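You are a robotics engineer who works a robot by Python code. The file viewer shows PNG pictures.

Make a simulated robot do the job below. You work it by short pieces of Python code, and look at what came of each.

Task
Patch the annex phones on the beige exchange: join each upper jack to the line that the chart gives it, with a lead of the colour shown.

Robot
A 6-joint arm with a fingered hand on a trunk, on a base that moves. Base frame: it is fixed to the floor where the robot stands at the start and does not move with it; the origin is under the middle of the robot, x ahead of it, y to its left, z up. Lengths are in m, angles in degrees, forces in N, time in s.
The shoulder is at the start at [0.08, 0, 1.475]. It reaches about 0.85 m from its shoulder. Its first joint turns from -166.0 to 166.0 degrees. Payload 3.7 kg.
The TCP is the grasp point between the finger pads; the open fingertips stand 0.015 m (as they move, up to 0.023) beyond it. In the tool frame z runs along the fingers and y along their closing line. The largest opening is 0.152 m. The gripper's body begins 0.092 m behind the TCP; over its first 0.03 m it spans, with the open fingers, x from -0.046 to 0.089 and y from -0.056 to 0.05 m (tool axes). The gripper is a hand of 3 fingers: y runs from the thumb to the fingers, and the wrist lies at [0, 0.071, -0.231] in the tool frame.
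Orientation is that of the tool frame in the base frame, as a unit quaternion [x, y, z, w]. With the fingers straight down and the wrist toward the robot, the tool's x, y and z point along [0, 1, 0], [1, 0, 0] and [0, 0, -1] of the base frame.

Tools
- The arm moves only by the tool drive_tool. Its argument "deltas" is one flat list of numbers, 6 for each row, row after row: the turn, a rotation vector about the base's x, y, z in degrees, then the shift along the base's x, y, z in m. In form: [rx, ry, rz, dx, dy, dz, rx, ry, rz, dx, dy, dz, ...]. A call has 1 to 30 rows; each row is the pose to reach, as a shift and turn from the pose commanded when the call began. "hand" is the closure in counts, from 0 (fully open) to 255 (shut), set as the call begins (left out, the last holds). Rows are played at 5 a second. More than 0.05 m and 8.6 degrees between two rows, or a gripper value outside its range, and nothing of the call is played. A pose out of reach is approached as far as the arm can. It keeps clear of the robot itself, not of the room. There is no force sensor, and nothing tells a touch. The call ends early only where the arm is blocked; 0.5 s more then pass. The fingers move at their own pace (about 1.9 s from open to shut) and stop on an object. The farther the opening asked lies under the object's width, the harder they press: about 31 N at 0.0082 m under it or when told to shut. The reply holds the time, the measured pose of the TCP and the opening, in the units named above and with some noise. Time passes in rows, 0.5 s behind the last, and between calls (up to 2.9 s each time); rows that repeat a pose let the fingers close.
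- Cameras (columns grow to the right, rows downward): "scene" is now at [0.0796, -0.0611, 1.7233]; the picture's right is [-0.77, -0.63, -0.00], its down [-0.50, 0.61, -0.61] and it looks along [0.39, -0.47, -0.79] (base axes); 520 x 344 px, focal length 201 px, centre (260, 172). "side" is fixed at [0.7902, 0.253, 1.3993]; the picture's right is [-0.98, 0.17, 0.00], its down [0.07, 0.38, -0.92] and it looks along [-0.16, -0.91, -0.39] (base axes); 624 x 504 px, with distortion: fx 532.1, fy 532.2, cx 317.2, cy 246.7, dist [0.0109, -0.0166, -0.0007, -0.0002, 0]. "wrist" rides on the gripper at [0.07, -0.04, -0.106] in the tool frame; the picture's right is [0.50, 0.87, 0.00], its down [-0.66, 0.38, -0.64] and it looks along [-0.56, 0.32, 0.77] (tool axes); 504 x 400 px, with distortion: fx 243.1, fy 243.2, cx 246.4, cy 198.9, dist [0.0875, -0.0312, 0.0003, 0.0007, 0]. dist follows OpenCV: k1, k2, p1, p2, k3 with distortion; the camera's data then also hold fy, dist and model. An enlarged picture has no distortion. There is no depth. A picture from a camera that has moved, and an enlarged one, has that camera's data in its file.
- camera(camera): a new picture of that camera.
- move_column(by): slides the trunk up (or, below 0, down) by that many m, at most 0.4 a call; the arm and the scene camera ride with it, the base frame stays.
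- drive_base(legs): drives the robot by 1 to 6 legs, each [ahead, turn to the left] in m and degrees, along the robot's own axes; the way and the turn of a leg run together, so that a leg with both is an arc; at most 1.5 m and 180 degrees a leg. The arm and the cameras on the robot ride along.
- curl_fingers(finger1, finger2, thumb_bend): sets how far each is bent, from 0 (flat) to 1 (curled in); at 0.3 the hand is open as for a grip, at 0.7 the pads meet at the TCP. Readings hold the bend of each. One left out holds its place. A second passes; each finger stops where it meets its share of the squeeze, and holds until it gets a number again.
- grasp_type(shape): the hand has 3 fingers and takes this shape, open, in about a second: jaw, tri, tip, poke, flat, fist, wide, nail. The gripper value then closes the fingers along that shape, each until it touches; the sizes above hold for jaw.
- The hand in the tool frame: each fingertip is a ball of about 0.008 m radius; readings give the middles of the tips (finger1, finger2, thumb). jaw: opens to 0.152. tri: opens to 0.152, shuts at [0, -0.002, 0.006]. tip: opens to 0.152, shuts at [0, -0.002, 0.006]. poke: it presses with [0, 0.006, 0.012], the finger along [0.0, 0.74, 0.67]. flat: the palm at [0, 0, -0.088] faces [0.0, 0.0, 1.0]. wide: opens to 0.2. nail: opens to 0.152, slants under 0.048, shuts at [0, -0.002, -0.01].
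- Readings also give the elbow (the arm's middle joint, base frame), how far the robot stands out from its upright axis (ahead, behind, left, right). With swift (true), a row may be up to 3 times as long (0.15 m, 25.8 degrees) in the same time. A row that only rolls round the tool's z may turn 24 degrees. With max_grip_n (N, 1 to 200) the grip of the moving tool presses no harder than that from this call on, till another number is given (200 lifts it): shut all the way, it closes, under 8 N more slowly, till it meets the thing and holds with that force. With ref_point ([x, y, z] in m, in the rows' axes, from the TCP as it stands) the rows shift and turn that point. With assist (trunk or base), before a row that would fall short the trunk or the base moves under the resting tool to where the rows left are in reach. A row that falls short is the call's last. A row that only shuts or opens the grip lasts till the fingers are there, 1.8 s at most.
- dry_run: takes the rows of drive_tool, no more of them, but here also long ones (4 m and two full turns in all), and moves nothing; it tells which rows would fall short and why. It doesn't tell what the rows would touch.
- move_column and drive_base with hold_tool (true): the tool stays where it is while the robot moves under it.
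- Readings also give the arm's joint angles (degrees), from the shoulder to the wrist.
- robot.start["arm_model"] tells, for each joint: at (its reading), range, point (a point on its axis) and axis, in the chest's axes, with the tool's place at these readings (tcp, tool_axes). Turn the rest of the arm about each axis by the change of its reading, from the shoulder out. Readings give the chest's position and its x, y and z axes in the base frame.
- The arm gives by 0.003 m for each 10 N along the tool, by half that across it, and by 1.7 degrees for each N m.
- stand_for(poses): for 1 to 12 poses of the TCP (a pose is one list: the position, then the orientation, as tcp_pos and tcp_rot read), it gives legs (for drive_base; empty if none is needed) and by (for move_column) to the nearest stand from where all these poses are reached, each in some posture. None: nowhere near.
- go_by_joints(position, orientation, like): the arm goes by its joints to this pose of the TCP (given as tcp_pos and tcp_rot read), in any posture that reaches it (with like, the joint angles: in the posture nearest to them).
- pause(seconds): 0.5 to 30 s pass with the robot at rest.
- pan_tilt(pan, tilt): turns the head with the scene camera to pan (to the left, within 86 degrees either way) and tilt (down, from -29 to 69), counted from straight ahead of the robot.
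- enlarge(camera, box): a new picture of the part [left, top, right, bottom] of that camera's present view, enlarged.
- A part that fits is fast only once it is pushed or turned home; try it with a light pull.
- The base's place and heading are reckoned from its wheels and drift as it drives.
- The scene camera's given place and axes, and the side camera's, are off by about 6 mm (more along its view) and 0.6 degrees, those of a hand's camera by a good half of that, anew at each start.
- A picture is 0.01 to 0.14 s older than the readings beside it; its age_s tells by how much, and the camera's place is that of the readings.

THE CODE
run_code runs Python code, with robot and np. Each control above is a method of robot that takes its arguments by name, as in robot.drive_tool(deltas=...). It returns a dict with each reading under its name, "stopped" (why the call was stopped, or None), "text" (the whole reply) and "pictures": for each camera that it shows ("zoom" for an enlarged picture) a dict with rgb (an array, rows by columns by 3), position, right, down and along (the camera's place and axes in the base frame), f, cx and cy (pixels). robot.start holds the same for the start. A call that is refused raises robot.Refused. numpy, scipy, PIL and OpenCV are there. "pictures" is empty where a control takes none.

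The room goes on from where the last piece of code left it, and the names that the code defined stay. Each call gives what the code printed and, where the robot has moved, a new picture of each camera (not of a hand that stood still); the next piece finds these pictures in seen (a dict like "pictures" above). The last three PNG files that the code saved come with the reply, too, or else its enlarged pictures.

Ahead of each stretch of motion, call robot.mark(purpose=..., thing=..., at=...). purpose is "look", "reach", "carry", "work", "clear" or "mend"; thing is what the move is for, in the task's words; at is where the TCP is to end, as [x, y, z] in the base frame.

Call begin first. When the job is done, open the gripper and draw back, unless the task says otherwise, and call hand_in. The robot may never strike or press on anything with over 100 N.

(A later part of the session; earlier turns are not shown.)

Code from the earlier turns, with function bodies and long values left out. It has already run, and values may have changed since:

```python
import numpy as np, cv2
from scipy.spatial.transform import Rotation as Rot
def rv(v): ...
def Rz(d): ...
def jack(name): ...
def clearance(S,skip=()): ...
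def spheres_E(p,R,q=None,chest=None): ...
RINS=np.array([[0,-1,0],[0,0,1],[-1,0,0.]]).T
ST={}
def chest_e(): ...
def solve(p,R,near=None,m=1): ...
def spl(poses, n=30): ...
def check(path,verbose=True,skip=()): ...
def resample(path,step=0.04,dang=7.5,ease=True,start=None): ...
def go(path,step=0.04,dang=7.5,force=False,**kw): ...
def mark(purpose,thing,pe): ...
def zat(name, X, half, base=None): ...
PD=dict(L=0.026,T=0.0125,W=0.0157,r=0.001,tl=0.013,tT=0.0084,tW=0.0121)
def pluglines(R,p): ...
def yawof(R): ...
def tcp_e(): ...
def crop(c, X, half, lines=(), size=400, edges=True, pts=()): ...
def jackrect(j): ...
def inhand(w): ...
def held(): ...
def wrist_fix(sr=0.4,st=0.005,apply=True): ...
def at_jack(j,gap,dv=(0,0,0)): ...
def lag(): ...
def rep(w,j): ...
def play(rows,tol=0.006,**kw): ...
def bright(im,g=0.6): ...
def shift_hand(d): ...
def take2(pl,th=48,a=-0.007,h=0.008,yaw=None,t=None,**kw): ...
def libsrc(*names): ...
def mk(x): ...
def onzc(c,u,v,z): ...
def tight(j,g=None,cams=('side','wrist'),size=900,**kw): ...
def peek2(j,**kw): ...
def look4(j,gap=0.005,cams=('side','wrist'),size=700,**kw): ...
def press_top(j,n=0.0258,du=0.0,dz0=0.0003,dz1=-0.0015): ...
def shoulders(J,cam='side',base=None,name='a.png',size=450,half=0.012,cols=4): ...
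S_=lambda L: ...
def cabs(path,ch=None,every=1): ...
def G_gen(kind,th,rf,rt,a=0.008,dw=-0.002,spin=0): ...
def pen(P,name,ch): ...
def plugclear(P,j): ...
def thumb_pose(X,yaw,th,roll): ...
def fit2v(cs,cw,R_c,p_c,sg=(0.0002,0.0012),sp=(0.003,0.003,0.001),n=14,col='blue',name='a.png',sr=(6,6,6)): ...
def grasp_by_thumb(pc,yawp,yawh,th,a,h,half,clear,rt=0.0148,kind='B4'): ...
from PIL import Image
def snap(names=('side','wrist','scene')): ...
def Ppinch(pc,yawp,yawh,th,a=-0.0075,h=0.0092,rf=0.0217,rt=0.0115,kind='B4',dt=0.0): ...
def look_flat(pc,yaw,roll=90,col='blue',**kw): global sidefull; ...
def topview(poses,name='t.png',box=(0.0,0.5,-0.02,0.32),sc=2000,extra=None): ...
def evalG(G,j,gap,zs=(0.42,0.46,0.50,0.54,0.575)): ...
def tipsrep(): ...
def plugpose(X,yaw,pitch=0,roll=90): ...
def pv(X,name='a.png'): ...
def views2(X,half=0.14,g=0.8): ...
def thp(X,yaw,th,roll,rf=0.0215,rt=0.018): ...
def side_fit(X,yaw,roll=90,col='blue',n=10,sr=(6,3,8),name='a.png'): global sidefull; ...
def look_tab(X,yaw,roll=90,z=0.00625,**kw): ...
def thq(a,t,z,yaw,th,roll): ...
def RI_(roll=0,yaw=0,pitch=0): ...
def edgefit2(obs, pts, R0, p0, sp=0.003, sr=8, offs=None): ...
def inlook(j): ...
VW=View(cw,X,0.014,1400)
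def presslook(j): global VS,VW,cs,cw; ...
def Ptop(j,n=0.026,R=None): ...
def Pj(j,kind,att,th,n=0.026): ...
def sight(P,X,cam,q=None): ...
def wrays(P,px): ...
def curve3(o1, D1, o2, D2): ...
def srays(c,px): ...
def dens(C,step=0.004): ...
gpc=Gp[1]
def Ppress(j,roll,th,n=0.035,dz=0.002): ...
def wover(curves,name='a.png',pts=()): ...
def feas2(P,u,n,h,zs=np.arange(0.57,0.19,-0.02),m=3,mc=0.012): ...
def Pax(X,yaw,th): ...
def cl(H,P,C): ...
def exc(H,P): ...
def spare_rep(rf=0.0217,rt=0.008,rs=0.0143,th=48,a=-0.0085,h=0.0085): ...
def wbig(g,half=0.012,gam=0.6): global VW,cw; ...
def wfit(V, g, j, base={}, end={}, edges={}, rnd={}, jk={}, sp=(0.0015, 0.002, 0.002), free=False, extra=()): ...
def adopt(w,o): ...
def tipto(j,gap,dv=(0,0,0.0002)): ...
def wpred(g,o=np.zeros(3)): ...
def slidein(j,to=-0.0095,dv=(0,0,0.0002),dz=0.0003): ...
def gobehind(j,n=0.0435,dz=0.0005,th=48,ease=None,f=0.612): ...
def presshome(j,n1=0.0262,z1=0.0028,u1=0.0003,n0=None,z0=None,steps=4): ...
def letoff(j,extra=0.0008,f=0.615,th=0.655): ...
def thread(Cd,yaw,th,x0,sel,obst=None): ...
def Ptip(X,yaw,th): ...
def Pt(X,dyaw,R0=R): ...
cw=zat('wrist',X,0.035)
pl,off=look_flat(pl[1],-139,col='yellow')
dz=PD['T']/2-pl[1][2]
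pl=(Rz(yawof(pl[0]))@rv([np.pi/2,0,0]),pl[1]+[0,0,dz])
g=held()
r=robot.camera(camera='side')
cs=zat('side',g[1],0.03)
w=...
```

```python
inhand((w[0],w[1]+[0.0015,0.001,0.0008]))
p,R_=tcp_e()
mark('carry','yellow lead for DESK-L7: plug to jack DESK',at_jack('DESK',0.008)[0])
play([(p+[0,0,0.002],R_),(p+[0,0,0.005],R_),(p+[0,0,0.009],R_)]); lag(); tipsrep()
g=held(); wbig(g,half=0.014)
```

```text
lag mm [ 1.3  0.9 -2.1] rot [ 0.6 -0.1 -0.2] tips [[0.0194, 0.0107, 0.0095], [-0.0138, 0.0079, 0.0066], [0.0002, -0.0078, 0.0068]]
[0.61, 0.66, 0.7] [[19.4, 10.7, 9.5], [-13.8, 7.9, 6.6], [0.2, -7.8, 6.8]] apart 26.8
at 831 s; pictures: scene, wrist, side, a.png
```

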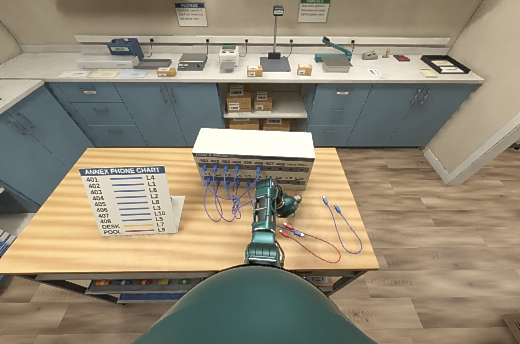

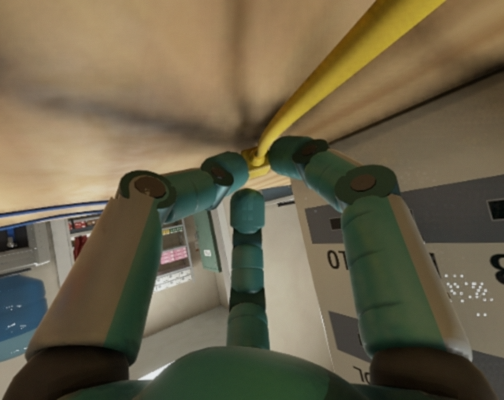

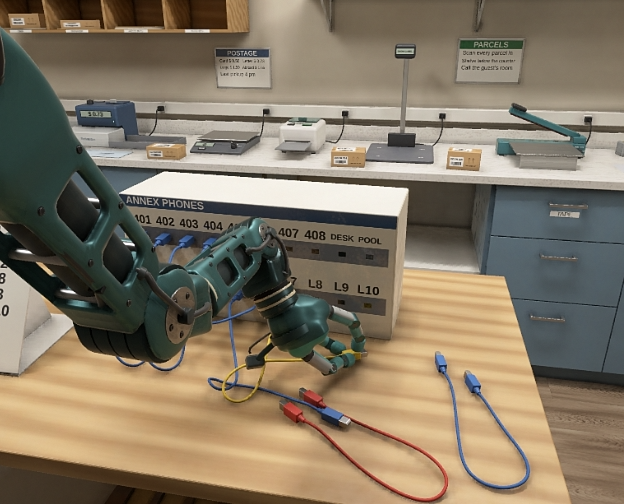

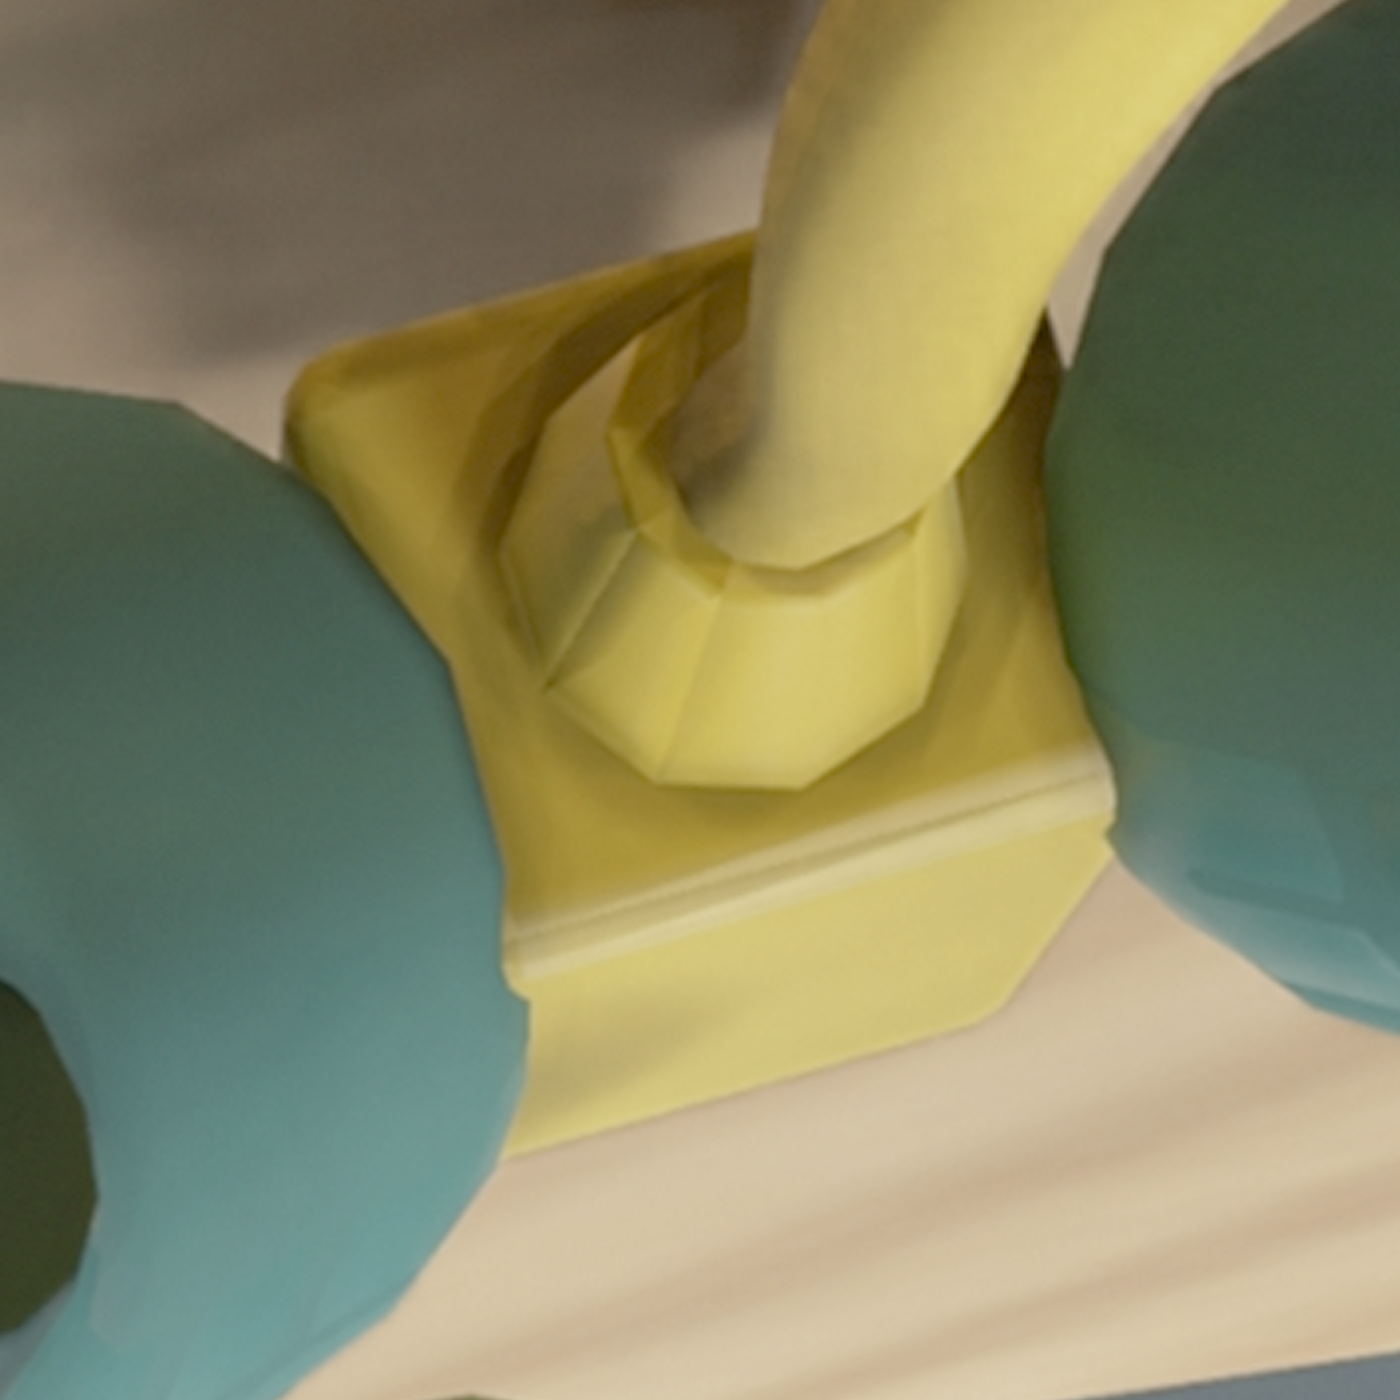

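```python
w,o=wfit(VW,g,'DESK',base={0:(803,789),1:(657,781),2:(548,688),3:(501,553),-1:(925,700),-2:(968,565)},end={0:(828,600),1:(720,597),2:(637,530),3:(610,430),-1:(915,537)},edges={'--0':[(400,331),(730,238)],'++0':[(520,1153),(970,1024)],'0+-':[(1090,885),(1015,985)],'-0-':[(1053,340)]},sp=(0.001,0.002,0.002))
print(yawof(w[0]),w[1],Rot.from_matrix(Rz(yawof(w[0])).T@w[0]).as_rotvec(degrees=True).round(1))
inhand(w)
Pg=at_jack('DESK',0.008); print(solve(*Pg), clearance(spheres_E(*Pg,solve(*Pg),chest_e())))
print(solve(*at_jack('DESK',-0.0095)))
p,R_=tcp_e()
Pm=at_jack('DESK',0.03,dv=(0,0,-0.002))
v=Rot.from_matrix(Pg[1]@R_.T).as_rotvec()
mid=(p*0.5+Pm[0]*0.5+[0,0.012,0.008],rv(v*0.55)@R_)
path=spl([mid,Pm,Pg],n=12); check(path)
```

```text
res [-0.1, -0.9, 0.4, 0.0, -1.0, 1.4, 0.4, 1.0, -1.1, 1.3, -0.2, 1.6, 0.1, -0.8, 0.9, -0.9, 0.8, -0.0, -0.0, 0.1, -0.2, 0.4, -0.9, -1.4, -0.0, -0.9, 0.2, 1.1, -0.1]
cam off [0.12 0.14 0.02] boot [4.36 2.93 9.78] sd [0.3 0.2 0.1 0.5 0.3 0.4]
   tip-jack [ -58.74   64.68 -138.17] angles [ -4.  -58.   -2.3]
   pinch in plug [[-12.2, 3.1, -13.8], [-8.3, 2.6, 12.7]]
-148.04740747652207 [0.0512 0.0786 0.014 ] [85.6  0.1 -0.1]
[ 18.9613  25.093   95.4867 -11.3199 -94.9882 -63.6901] {'table': np.float64(0.14556527856757145), 'exch': np.float64(0.02083236868906619), 'chart': np.float64(0.42494270467008155), 'plugs': np.float64(0.1008977127196387)}
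[ 18.3363  27.7486  90.8441 -11.5625 -93.1486 -62.7609]
ok qmin [  4.  16.  67. -30. -98. -65.] qmax [ 20.  25. 103. -11. -95.   8.] end [ 19.  25.  95. -11. -95. -64.] jump 3.7 {'table': 13, 'exch': 21, 'chart': 324, 'plugs': 60}
at 831 s; pictures: none, as the robot has not moved
```

```python
go(path,step=0.025,dang=6); lag(); tipsrep(); wrist_fix(); g=held(); rep(g,'DESK'); wbig(g,half=0.014); wpred(g)
cs=zat('side',g[1]+g[0][:,0]*0.015,0.03)
Image.fromarray(bright(crop(cs,g[1]+g[0][:,0]*0.015,0.025,pluglines(*g)+jackrect('DESK'),size=900,edges=False),0.6)).save('b.png')
```

```text
ok qmin [  4.  16.  67. -30. -98. -65.] qmax [ 20.  25. 103. -11. -95.   8.] end [ 19.  25.  95. -11. -95. -64.] jump 3.7 {'table': 13, 'exch': 21, 'chart': 324, 'plugs': 60}
lag mm [-0.6  0.2 -1.3] rot [0.5 0.3 0.1] tips [[0.0194, 0.0107, 0.0095], [-0.0138, 0.0079, 0.0066], [0.0002, -0.0078, 0.0068]]
[0.61, 0.66, 0.7] [[19.4, 10.7, 9.5], [-13.8, 7.9, 6.6], [0.2, -7.8, 6.8]] apart 26.8
face: n 17 inl 17 med 0.24 rot [ 0.05  0.29 -0.02] shift mm [ 1.76  1.35 -1.7 ]
   tip-jack [ 1.56  9.37 -1.95] angles [-0.3 -0.  -0.1]
boot top [[810. 804.]] front corners [[465.0, 1194.0], [994.0, 1039.0]]
at 834 s; pictures: scene, wrist, side, a.png, b.png
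```

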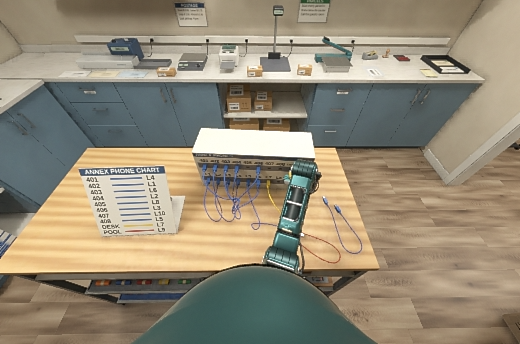

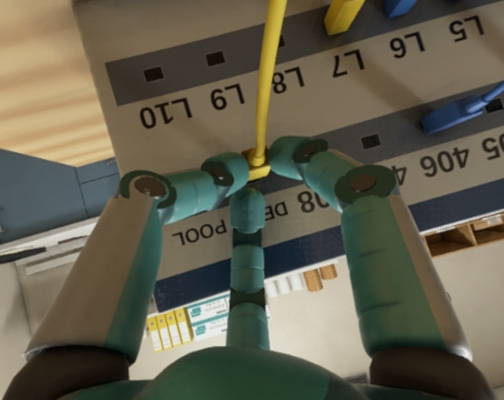

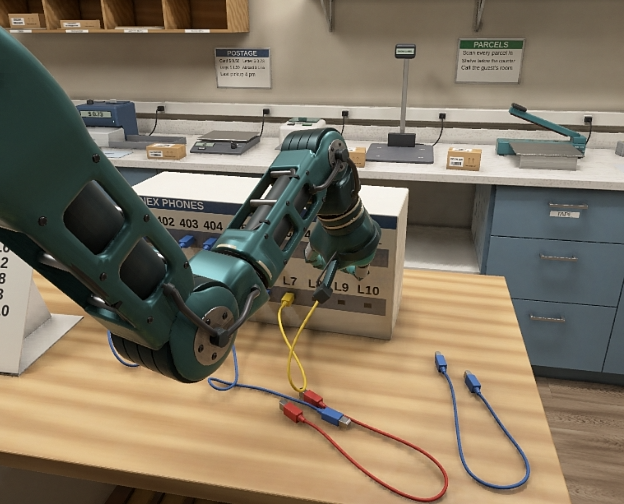

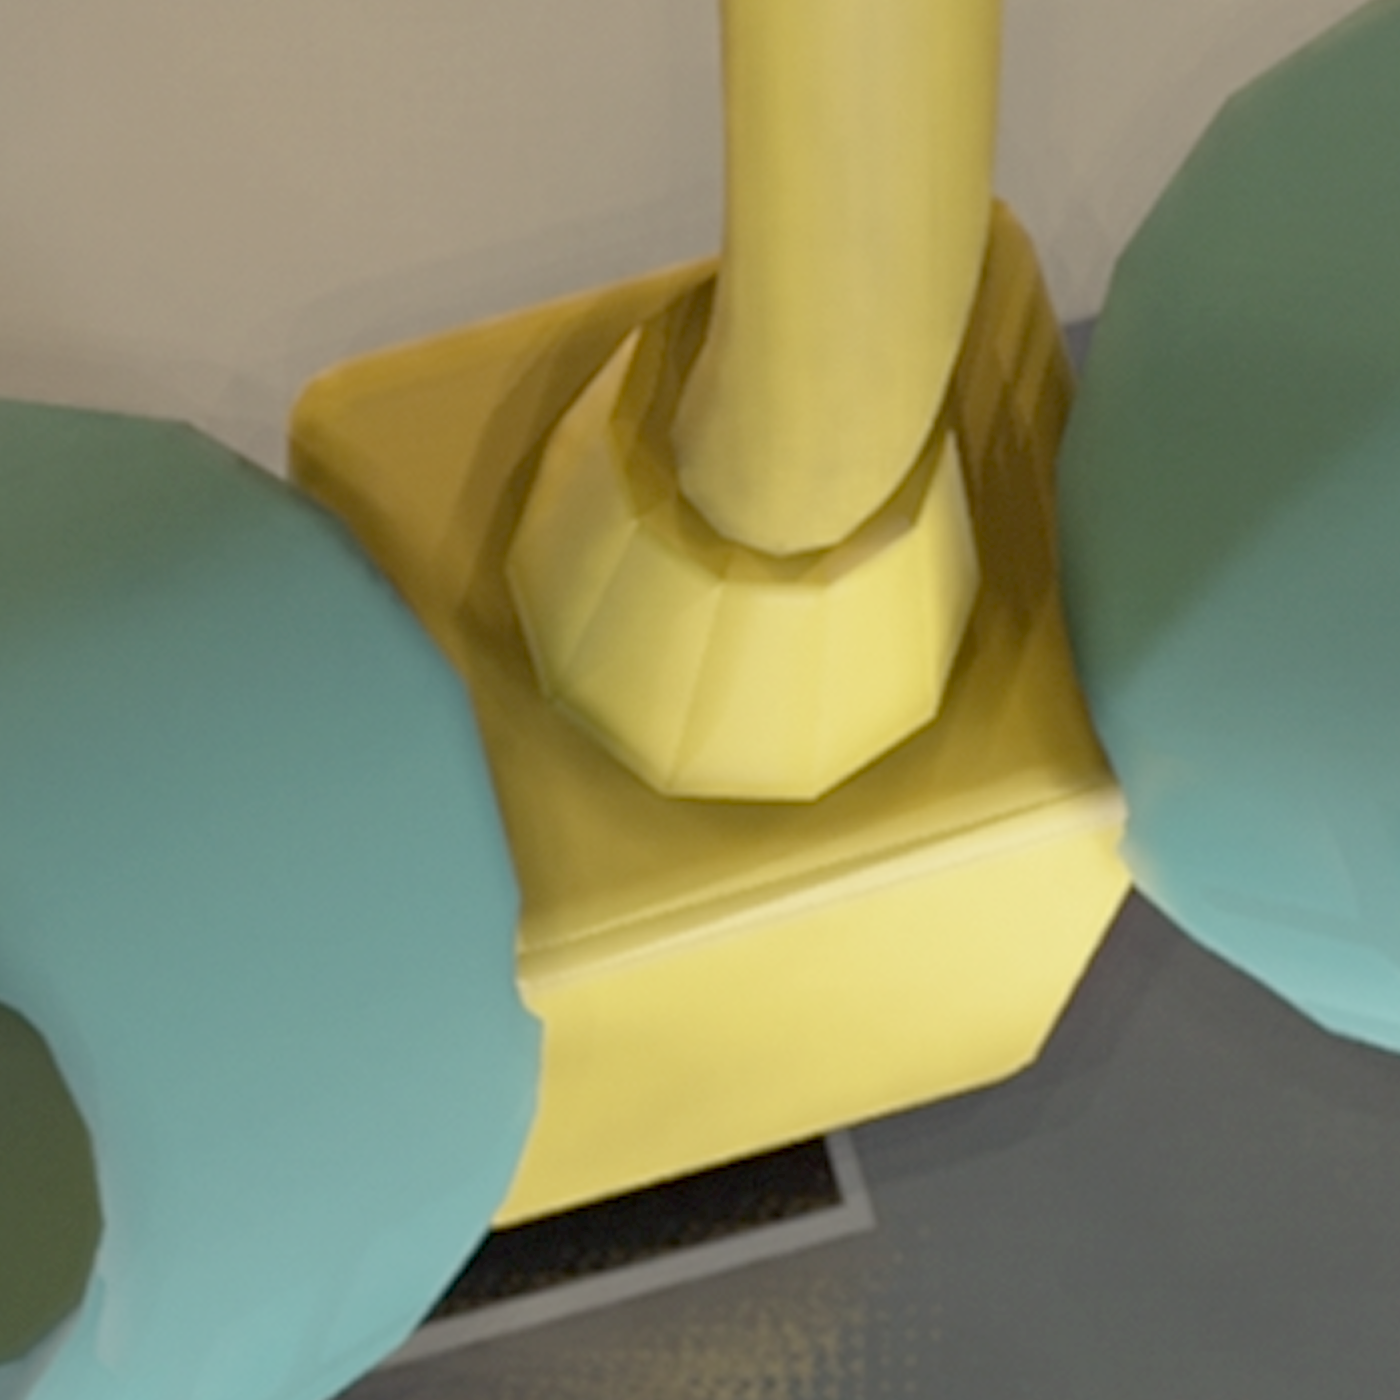

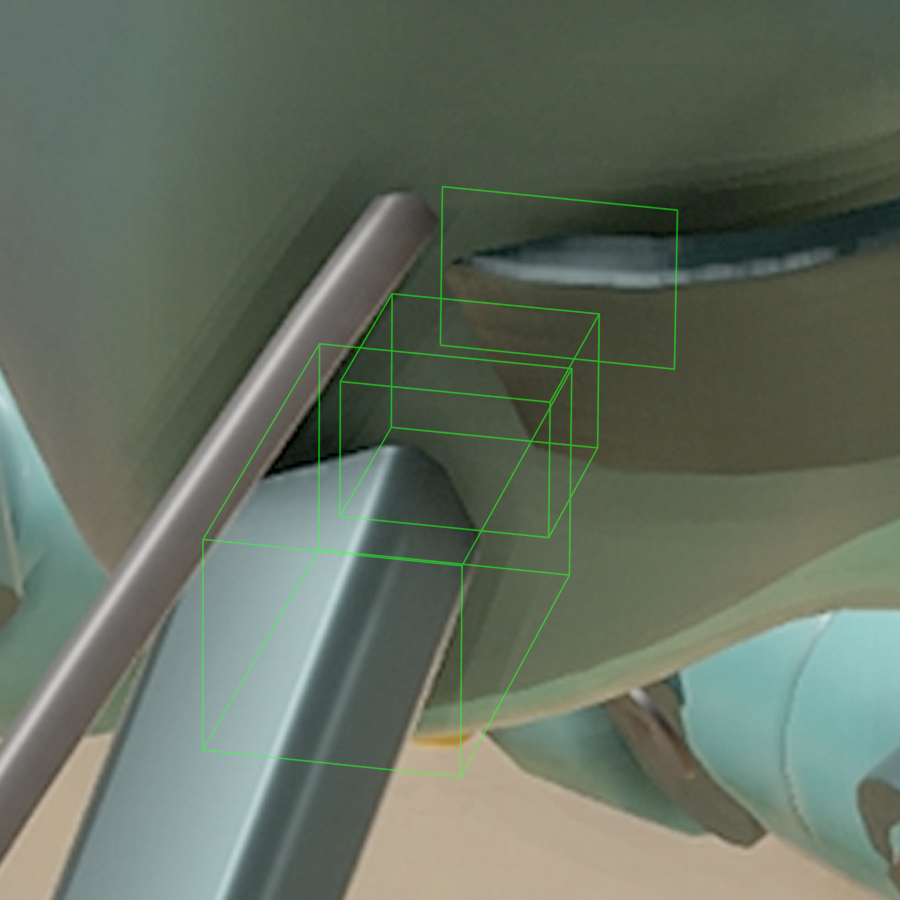

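```python
w,o=wfit(VW,g,'DESK',base={0:(817,800),1:(667,797),2:(545,697),3:(508,568),-1:(936,714),-2:(979,580)},end={0:(828,585),1:(723,582),2:(640,519),3:(609,423),-1:(915,527),-2:(950,428)},edges={'--0':[(400,344),(700,264)],'++0':[(520,1222),(990,1083)],'0+-':[(1115,912),(1045,1040)],'-0-':[(1050,305)]},jk={(1,1,0):(843,1203),(1,1,1):(875,1225)},sp=(0.0012,0.002,0.002))
Image.fromarray(bright(crop(cw,g[1]-g[0][:,0]*0.003,0.014,pluglines(w[0],w[1]-o)+jackrect('DESK'),size=1100,edges=False),0.6)).save('a.png')
```

```text
res [-1.2, -0.5, -0.2, -0.8, 1.2, 2.4, -0.0, 0.3, -1.1, 0.8, -0.0, 0.6, 0.4, -0.2, 0.4, -0.2, 0.2, -0.1, 0.3, -0.8, 0.1, -0.2, -0.1, 0.4, 0.3, -1.6, -0.6, -0.1, 0.4, 0.6, -0.4, -0.2, 0.5, 0.3, -0.4]
cam off [0.05 0.06 0.1 ] boot [4.38 2.91 9.79] sd [0.3 0.2 0.1 0.6 0.1 0.1]
   tip-jack [ 1.86  8.79 -0.42] angles [-0.2  0.1  2.3]
   pinch in plug [[-12.6, 3.2, -13.8], [-8.7, 2.6, 12.8]]
at 834 s; pictures: a.png
```

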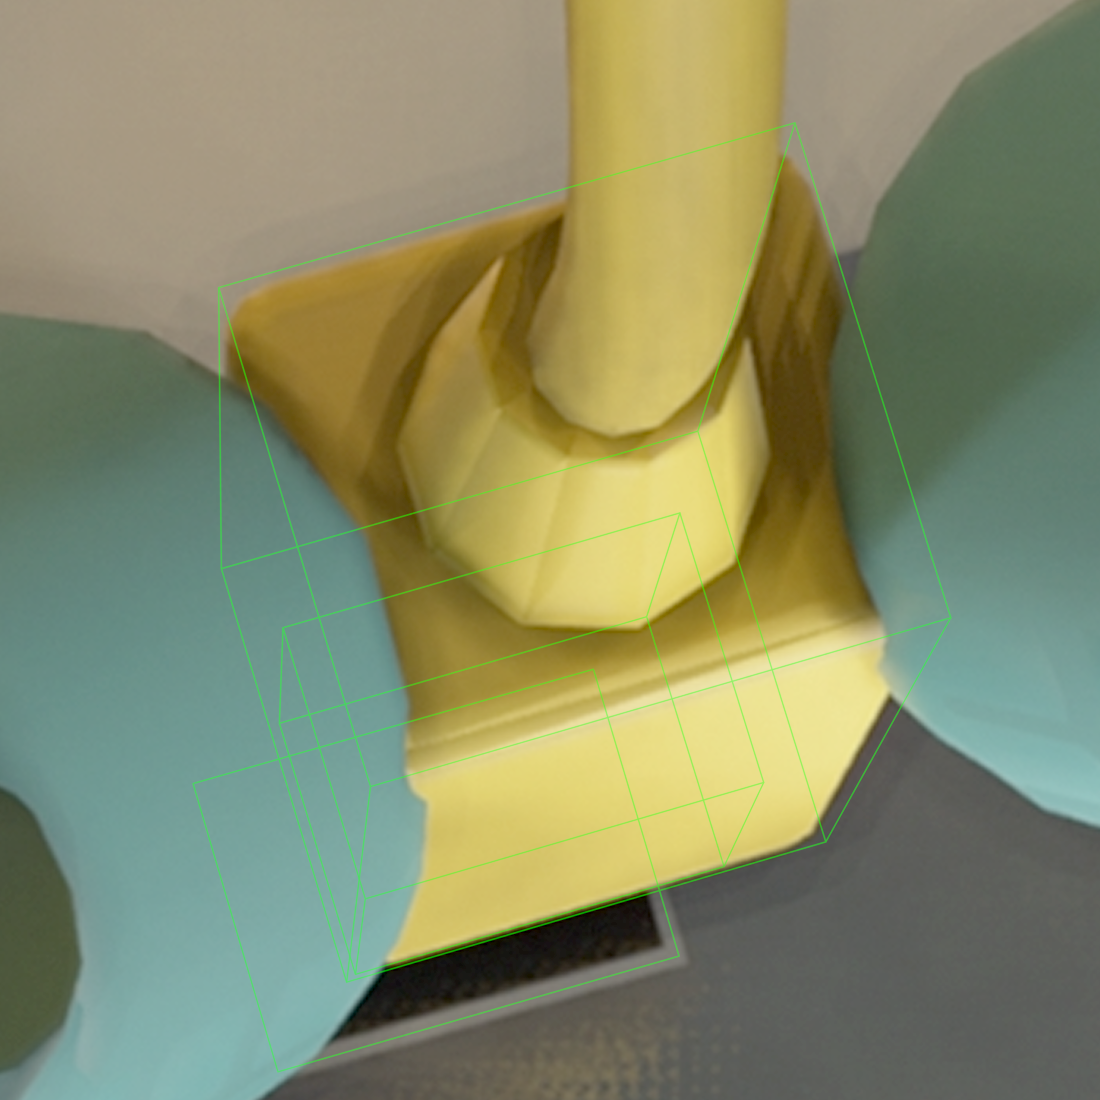

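```python
adopt(w,o); P=at_jack('DESK',0.002,dv=(0,0,0.0002)); p,R_=tcp_e()
play(resample(spl([P],n=4),0.004,1.5)); lag(); wrist_fix(sr=0.25,st=0.003); g=held(); rep(g,'DESK'); wbig(g,half=0.014); wpred(g)
```

```text
lag mm [-0.3 -0.8 -0.5] rot [0.2 0.2 0.1] tips [[0.0194, 0.0107, 0.0095], [-0.0138, 0.0079, 0.0066], [0.0002, -0.0078, 0.0068]]
face: n 15 inl 15 med 0.19 rot [-0.01  0.28  0.1 ] shift mm [ 0.12 -0.67 -0.46]
   tip-jack [ 0.26  1.36 -0.33] angles [-0.3  0.1  0. ]
boot top [[803. 781.]] front corners [[474.0, 1218.0], [1004.0, 1063.0]]
at 835 s; pictures: scene, wrist, side, a.png
```

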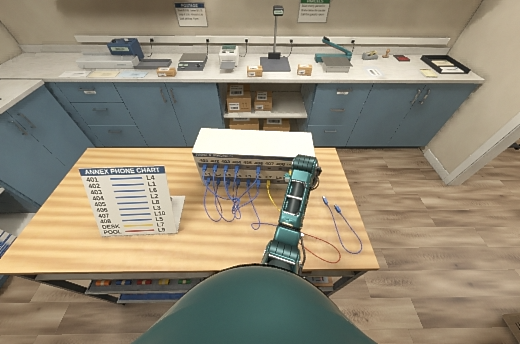

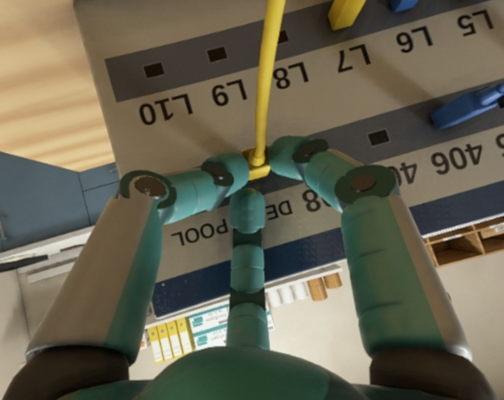

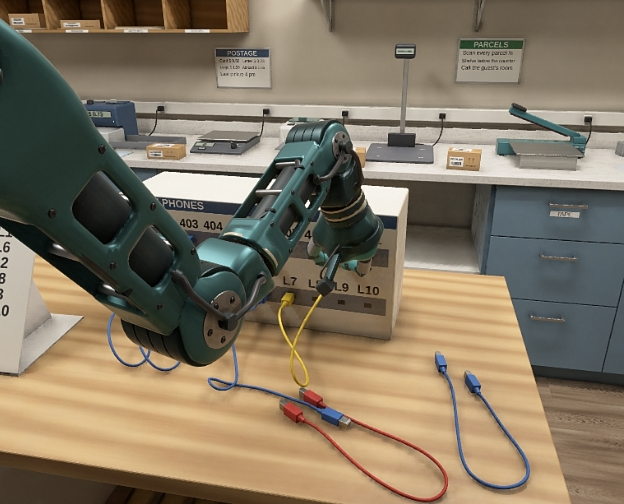

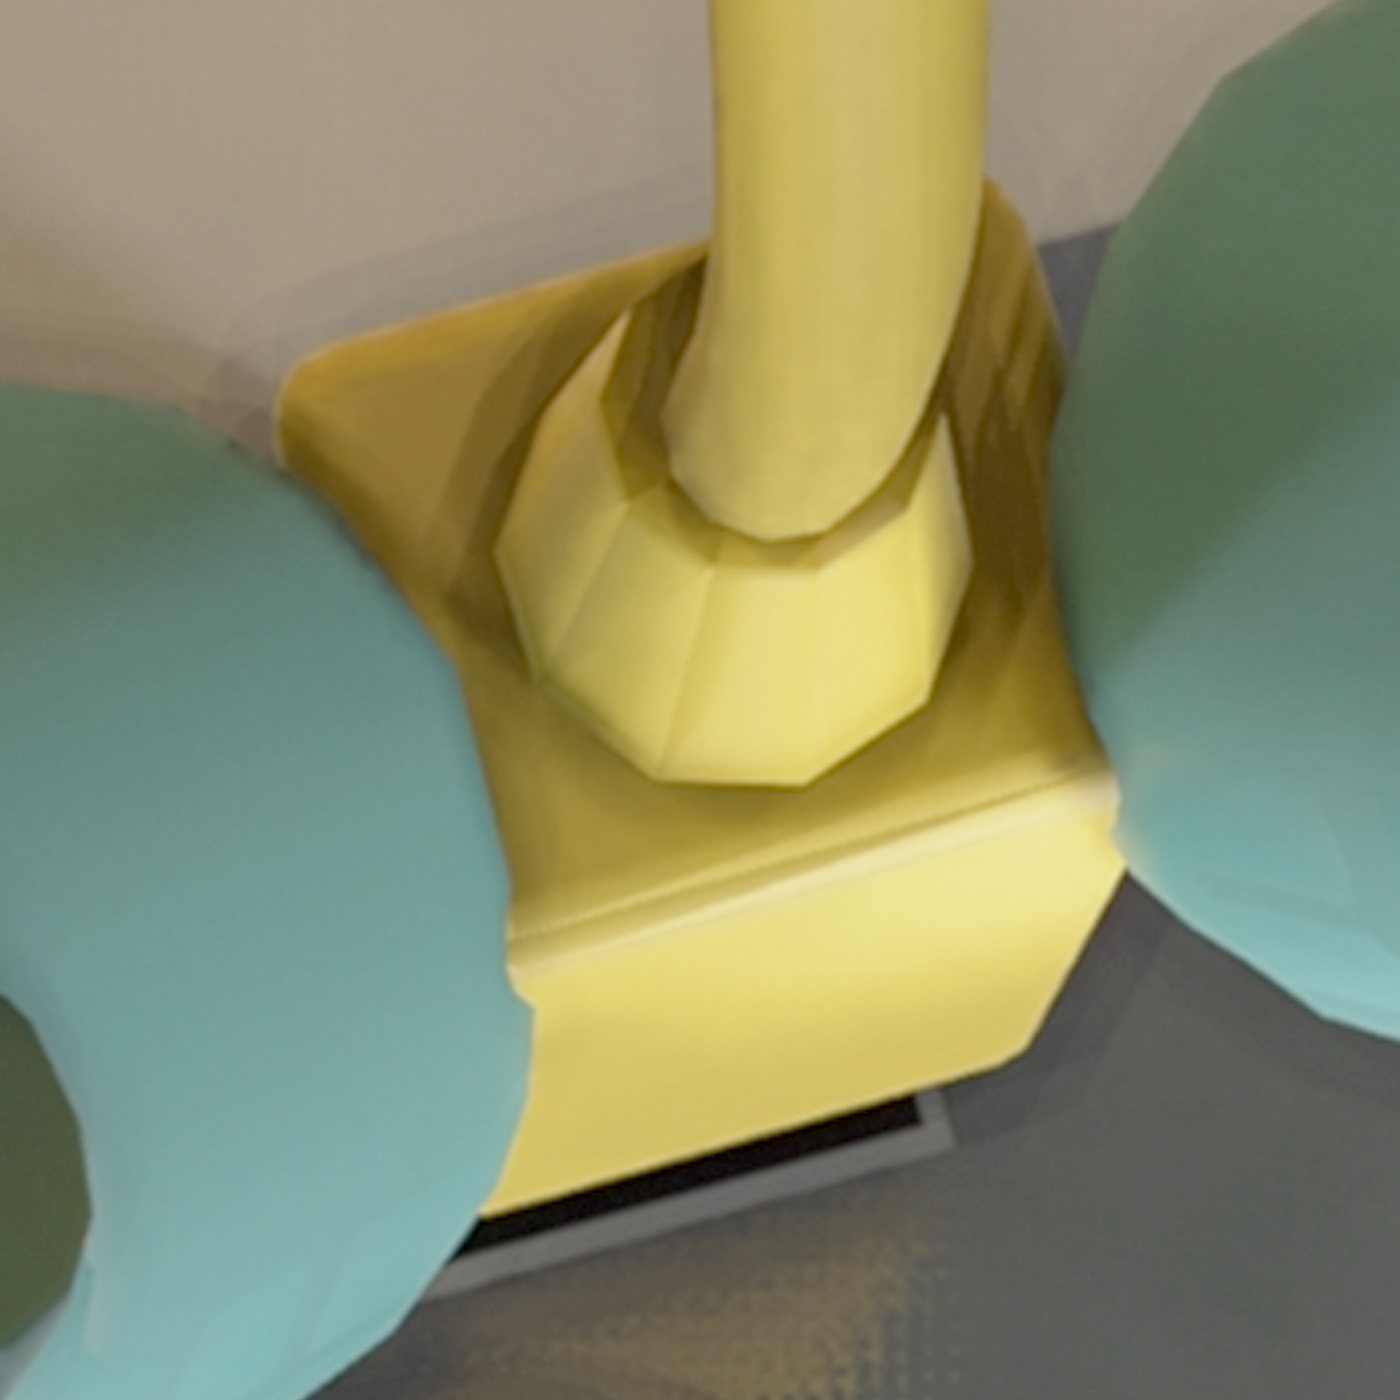

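```python
w,o=wfit(VW,g,'DESK',base={0:(807,785),1:(657,780),2:(536,680),3:(497,550),-1:(927,698),-2:(972,563)},end={0:(820,569),1:(714,565),2:(629,502),3:(601,403),-1:(906,510),-2:(944,410)},edges={'--0':[(400,322),(690,246)],'++0':[(510,1211),(985,1070)],'0+-':[(1110,897),(1040,1025)],'-0-':[(1043,287)]},jk={(1,1,0):(924,1122),(1,1,1):(957,1143)},sp=(0.0008,0.001,0.001))
adopt(w,o)
mark('work','yellow lead for DESK-L7: push the plug into DESK',tipto('DESK',-0.0095)[0])
print(slidein('DESK')); w=inlook('DESK')
```

```text
res [-0.9, -0.7, -0.1, -0.5, 1.0, 2.4, 0.3, 0.4, -0.8, 0.8, -0.1, 0.8, 0.2, -0.5, 0.3, -0.3, 0.5, -0.4, -0.1, -0.4, 0.4, -0.3, -0.5, 0.4, 0.4, -1.5, -0.9, 0.2, 0.2, 0.5, -0.2, -0.3, 0.3, 0.4, -0.1]
cam off [-0.01 -0.05  0.13] boot [4.38 2.92 9.76] sd [0.3 0.2 0.1 0.5 0.1 0.1]
   tip-jack [ 0.25  1.39 -0.1 ] angles [-0.1  0.1  0.1]
   pinch in plug [[-12.5, 3.1, -13.8], [-8.6, 2.6, 12.8]]
lag mm [-1.1  2.1  1.1] rot [ 0.2 -0.   0. ] tips [[0.0194, 0.0107, 0.0095], [-0.0138, 0.0079, 0.0066], [0.0002, -0.0078, 0.0068]]
held back mm 2.1
lag mm [-0.2  2.5  1.3] rot [ 0.2  0.1 -0.1] tips [[0.0194, 0.0107, 0.0095], [-0.0138, 0.0079, 0.0066], [0.0002, -0.0078, 0.0068]]
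True
face: n 18 inl 18 med 0.33 rot [ 0.17 -0.03  0.09] shift mm [-0.46  1.16  1.23]
   tip-jack [-0.19 -5.74  1.24] angles [-0.1  0.2 -0.1]
actual-cmd [-0.25  3.71  0.85]
at 837 s; pictures: scene, wrist, side, a.png
```

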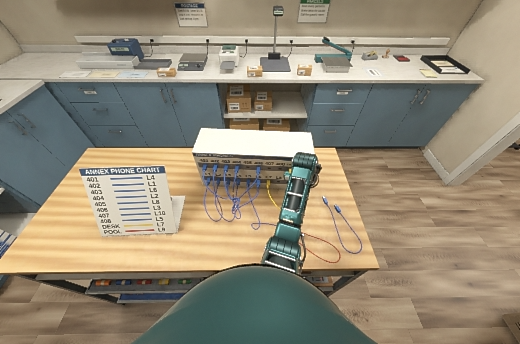

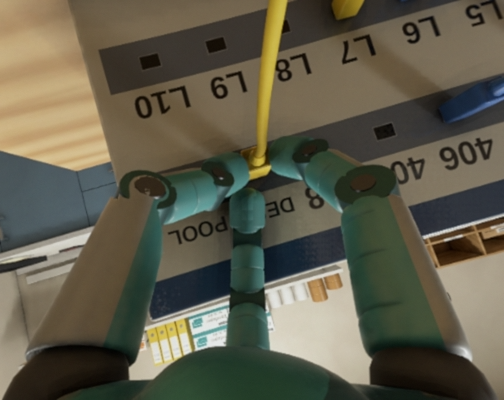

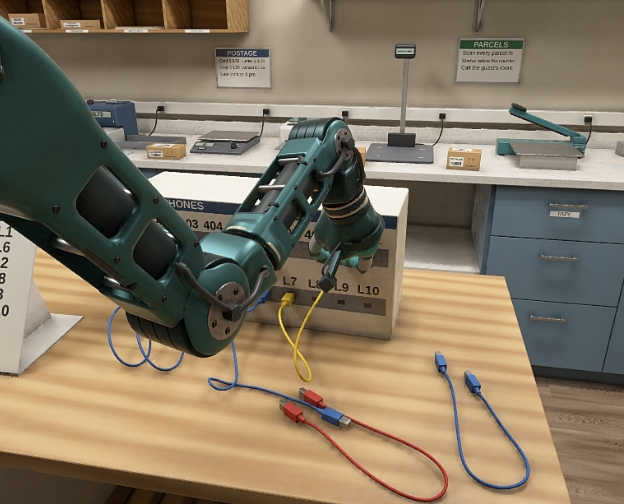

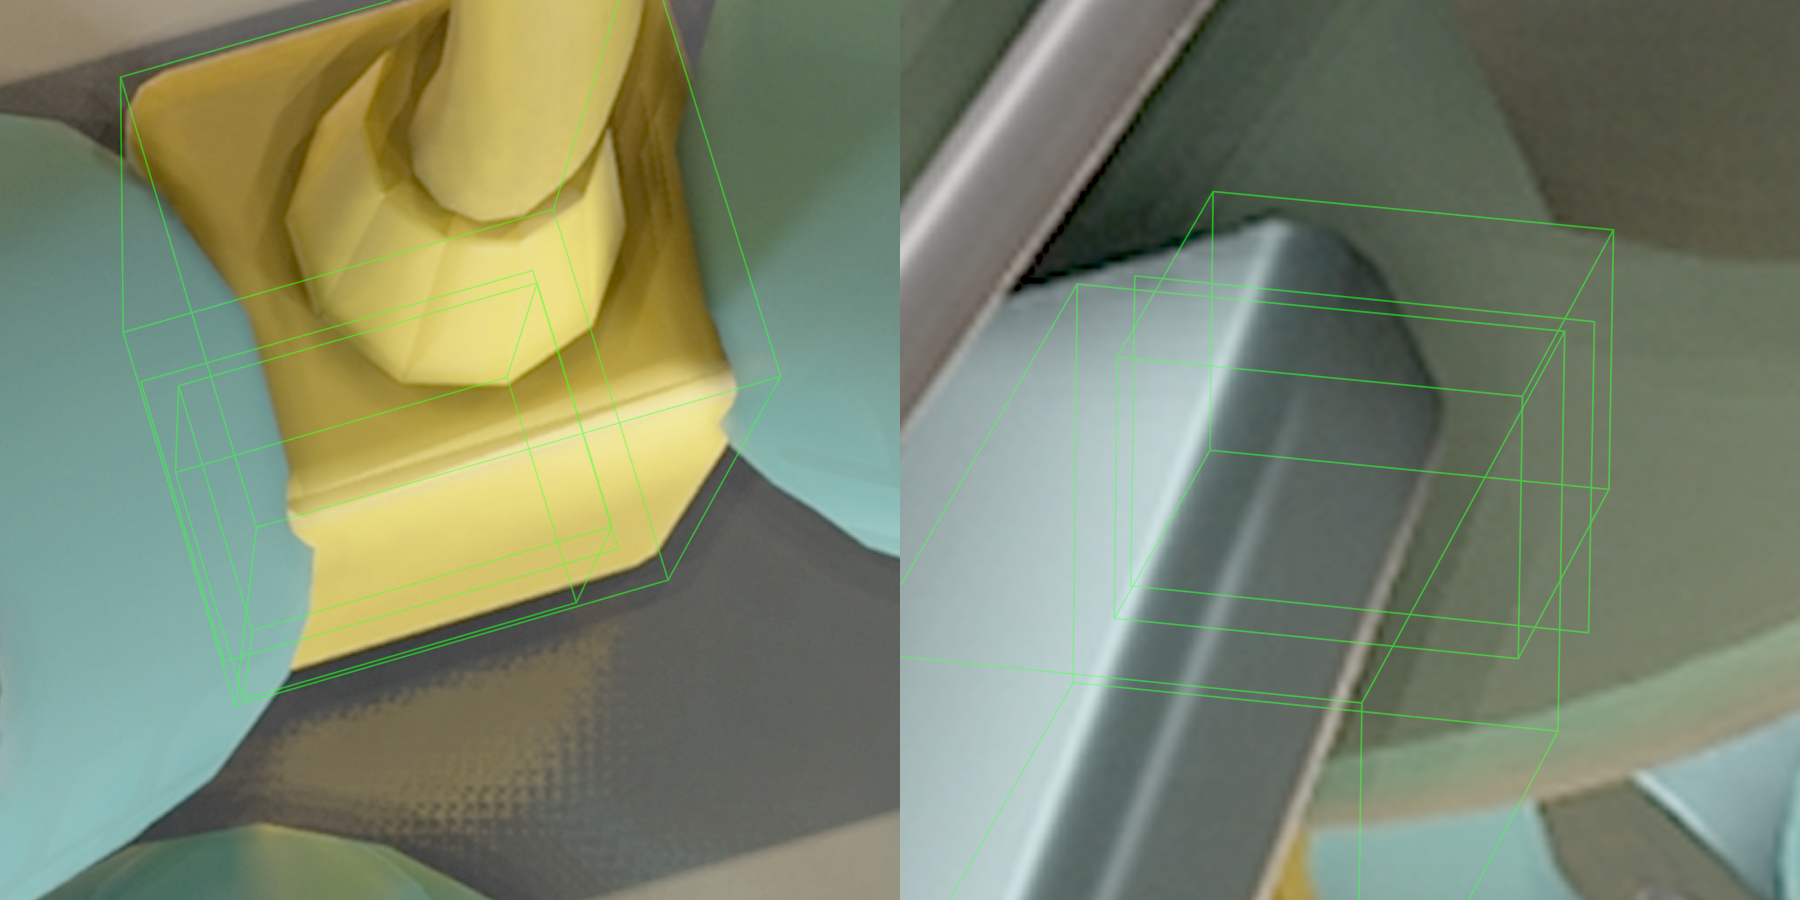

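```python
p,R_=tcp_e(); play([(p+[0,-0.0015,-0.0003],R_)],tol=0.012); lag(); w=inlook('DESK')
```

```text
lag mm [-0.2  5.   1.2] rot [0.3 0.  0. ] tips [[0.0194, 0.0107, 0.0095], [-0.0138, 0.0079, 0.0066], [0.0002, -0.0078, 0.0068]]
face: n 17 inl 17 med 0.3 rot [ 0.23 -0.02  0.08] shift mm [-0.69 -0.58  0.96]
   tip-jack [-0.45 -6.41  0.49] angles [-0.1  0.2 -0.1]
actual-cmd [-0.51  4.52  0.44]
at 838 s; pictures: scene, wrist, side, a.png
```

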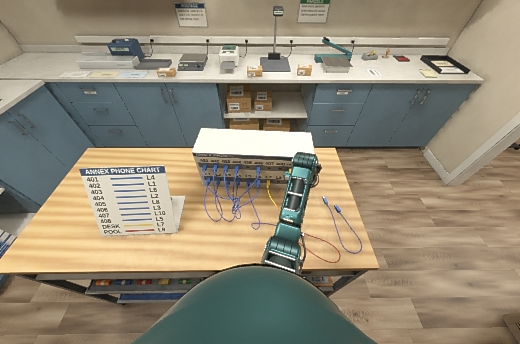

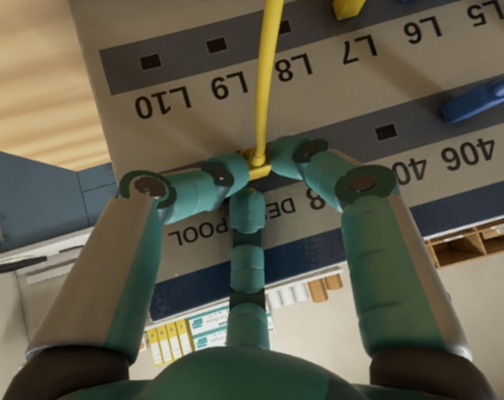

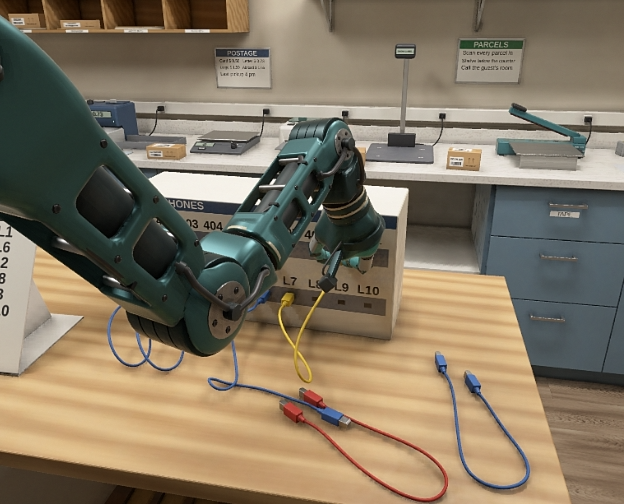

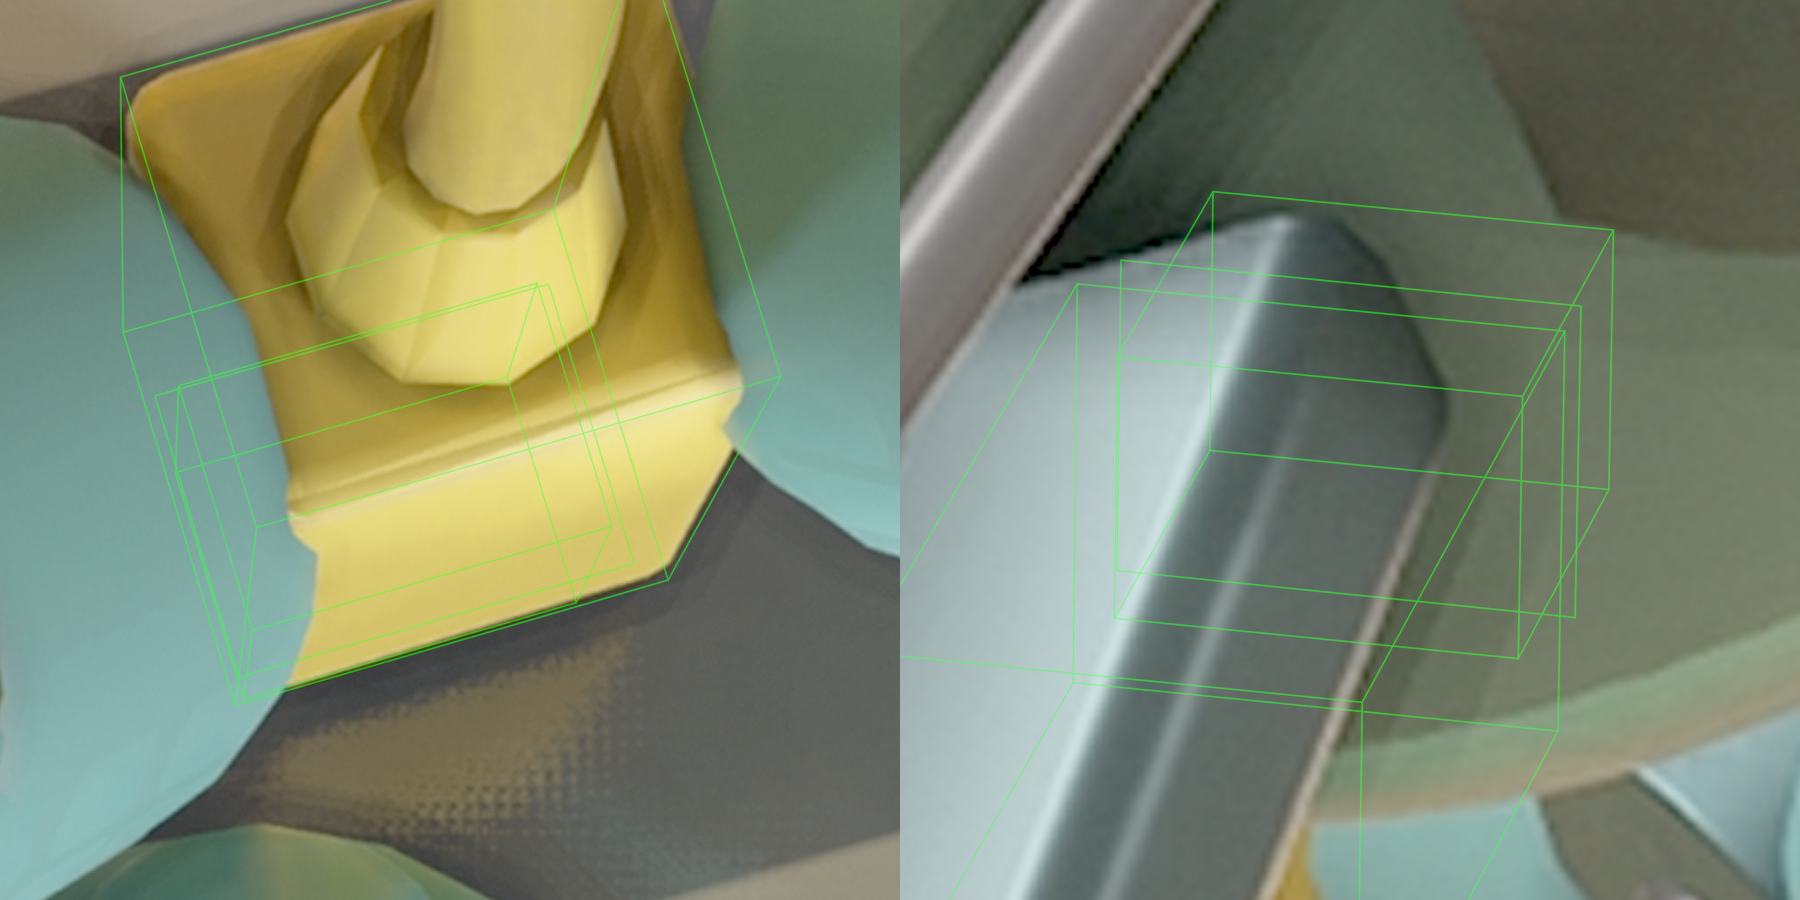

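```python
gobehind('DESK',f=0.606)
cmd0=ST['cmd']; wrist_fix(sr=0.25,st=0.003); p,R_=tcp_e(); print(((p+R_@gpc-jack('DESK'))*1e3).round(1))
X=jack('DESK')+[0,0.028,0]; cw=zat('wrist',X,0.018); L=pluglines(RINS,jack('DESK')+[0,PD['L']/2+0.0063,0])[:12]
Image.fromarray(bright(crop(cw,X,0.016,L,size=900,edges=False),0.55)).save('a.png')
```

```text
face: n 16 inl 16 med 0.22 rot [-0.09  0.02  0.  ] shift mm [-0.49  0.06  0.21]
roll 19 turn 7.0 gp now [-6.7 28.5  4.9]
ok qmin [ 16.  25.  92. -16. -97. -63.] qmax [ 18.  28.  95. -13. -96. -56.] end [ 16.  25.  95. -16. -97. -56.] jump 3.6 {'table': 139, 'exch': 11, 'chart': 410, 'plugs': 88}
lag mm [0.2 0.  0.1] rot [ 0.3 -0.3 -0.2] tips [[0.0229, 0.0141, 0.0064], [-0.0138, 0.0079, 0.0066], [-0.0002, -0.0152, 0.0061]]
face: n 12 inl 12 med 0.19 rot [ 0.06 -0.41 -0.07] shift mm [0.16 0.57 0.17]
[ 0.1 44.1  0.5]
at 840 s; pictures: scene, wrist, side, a.png
```

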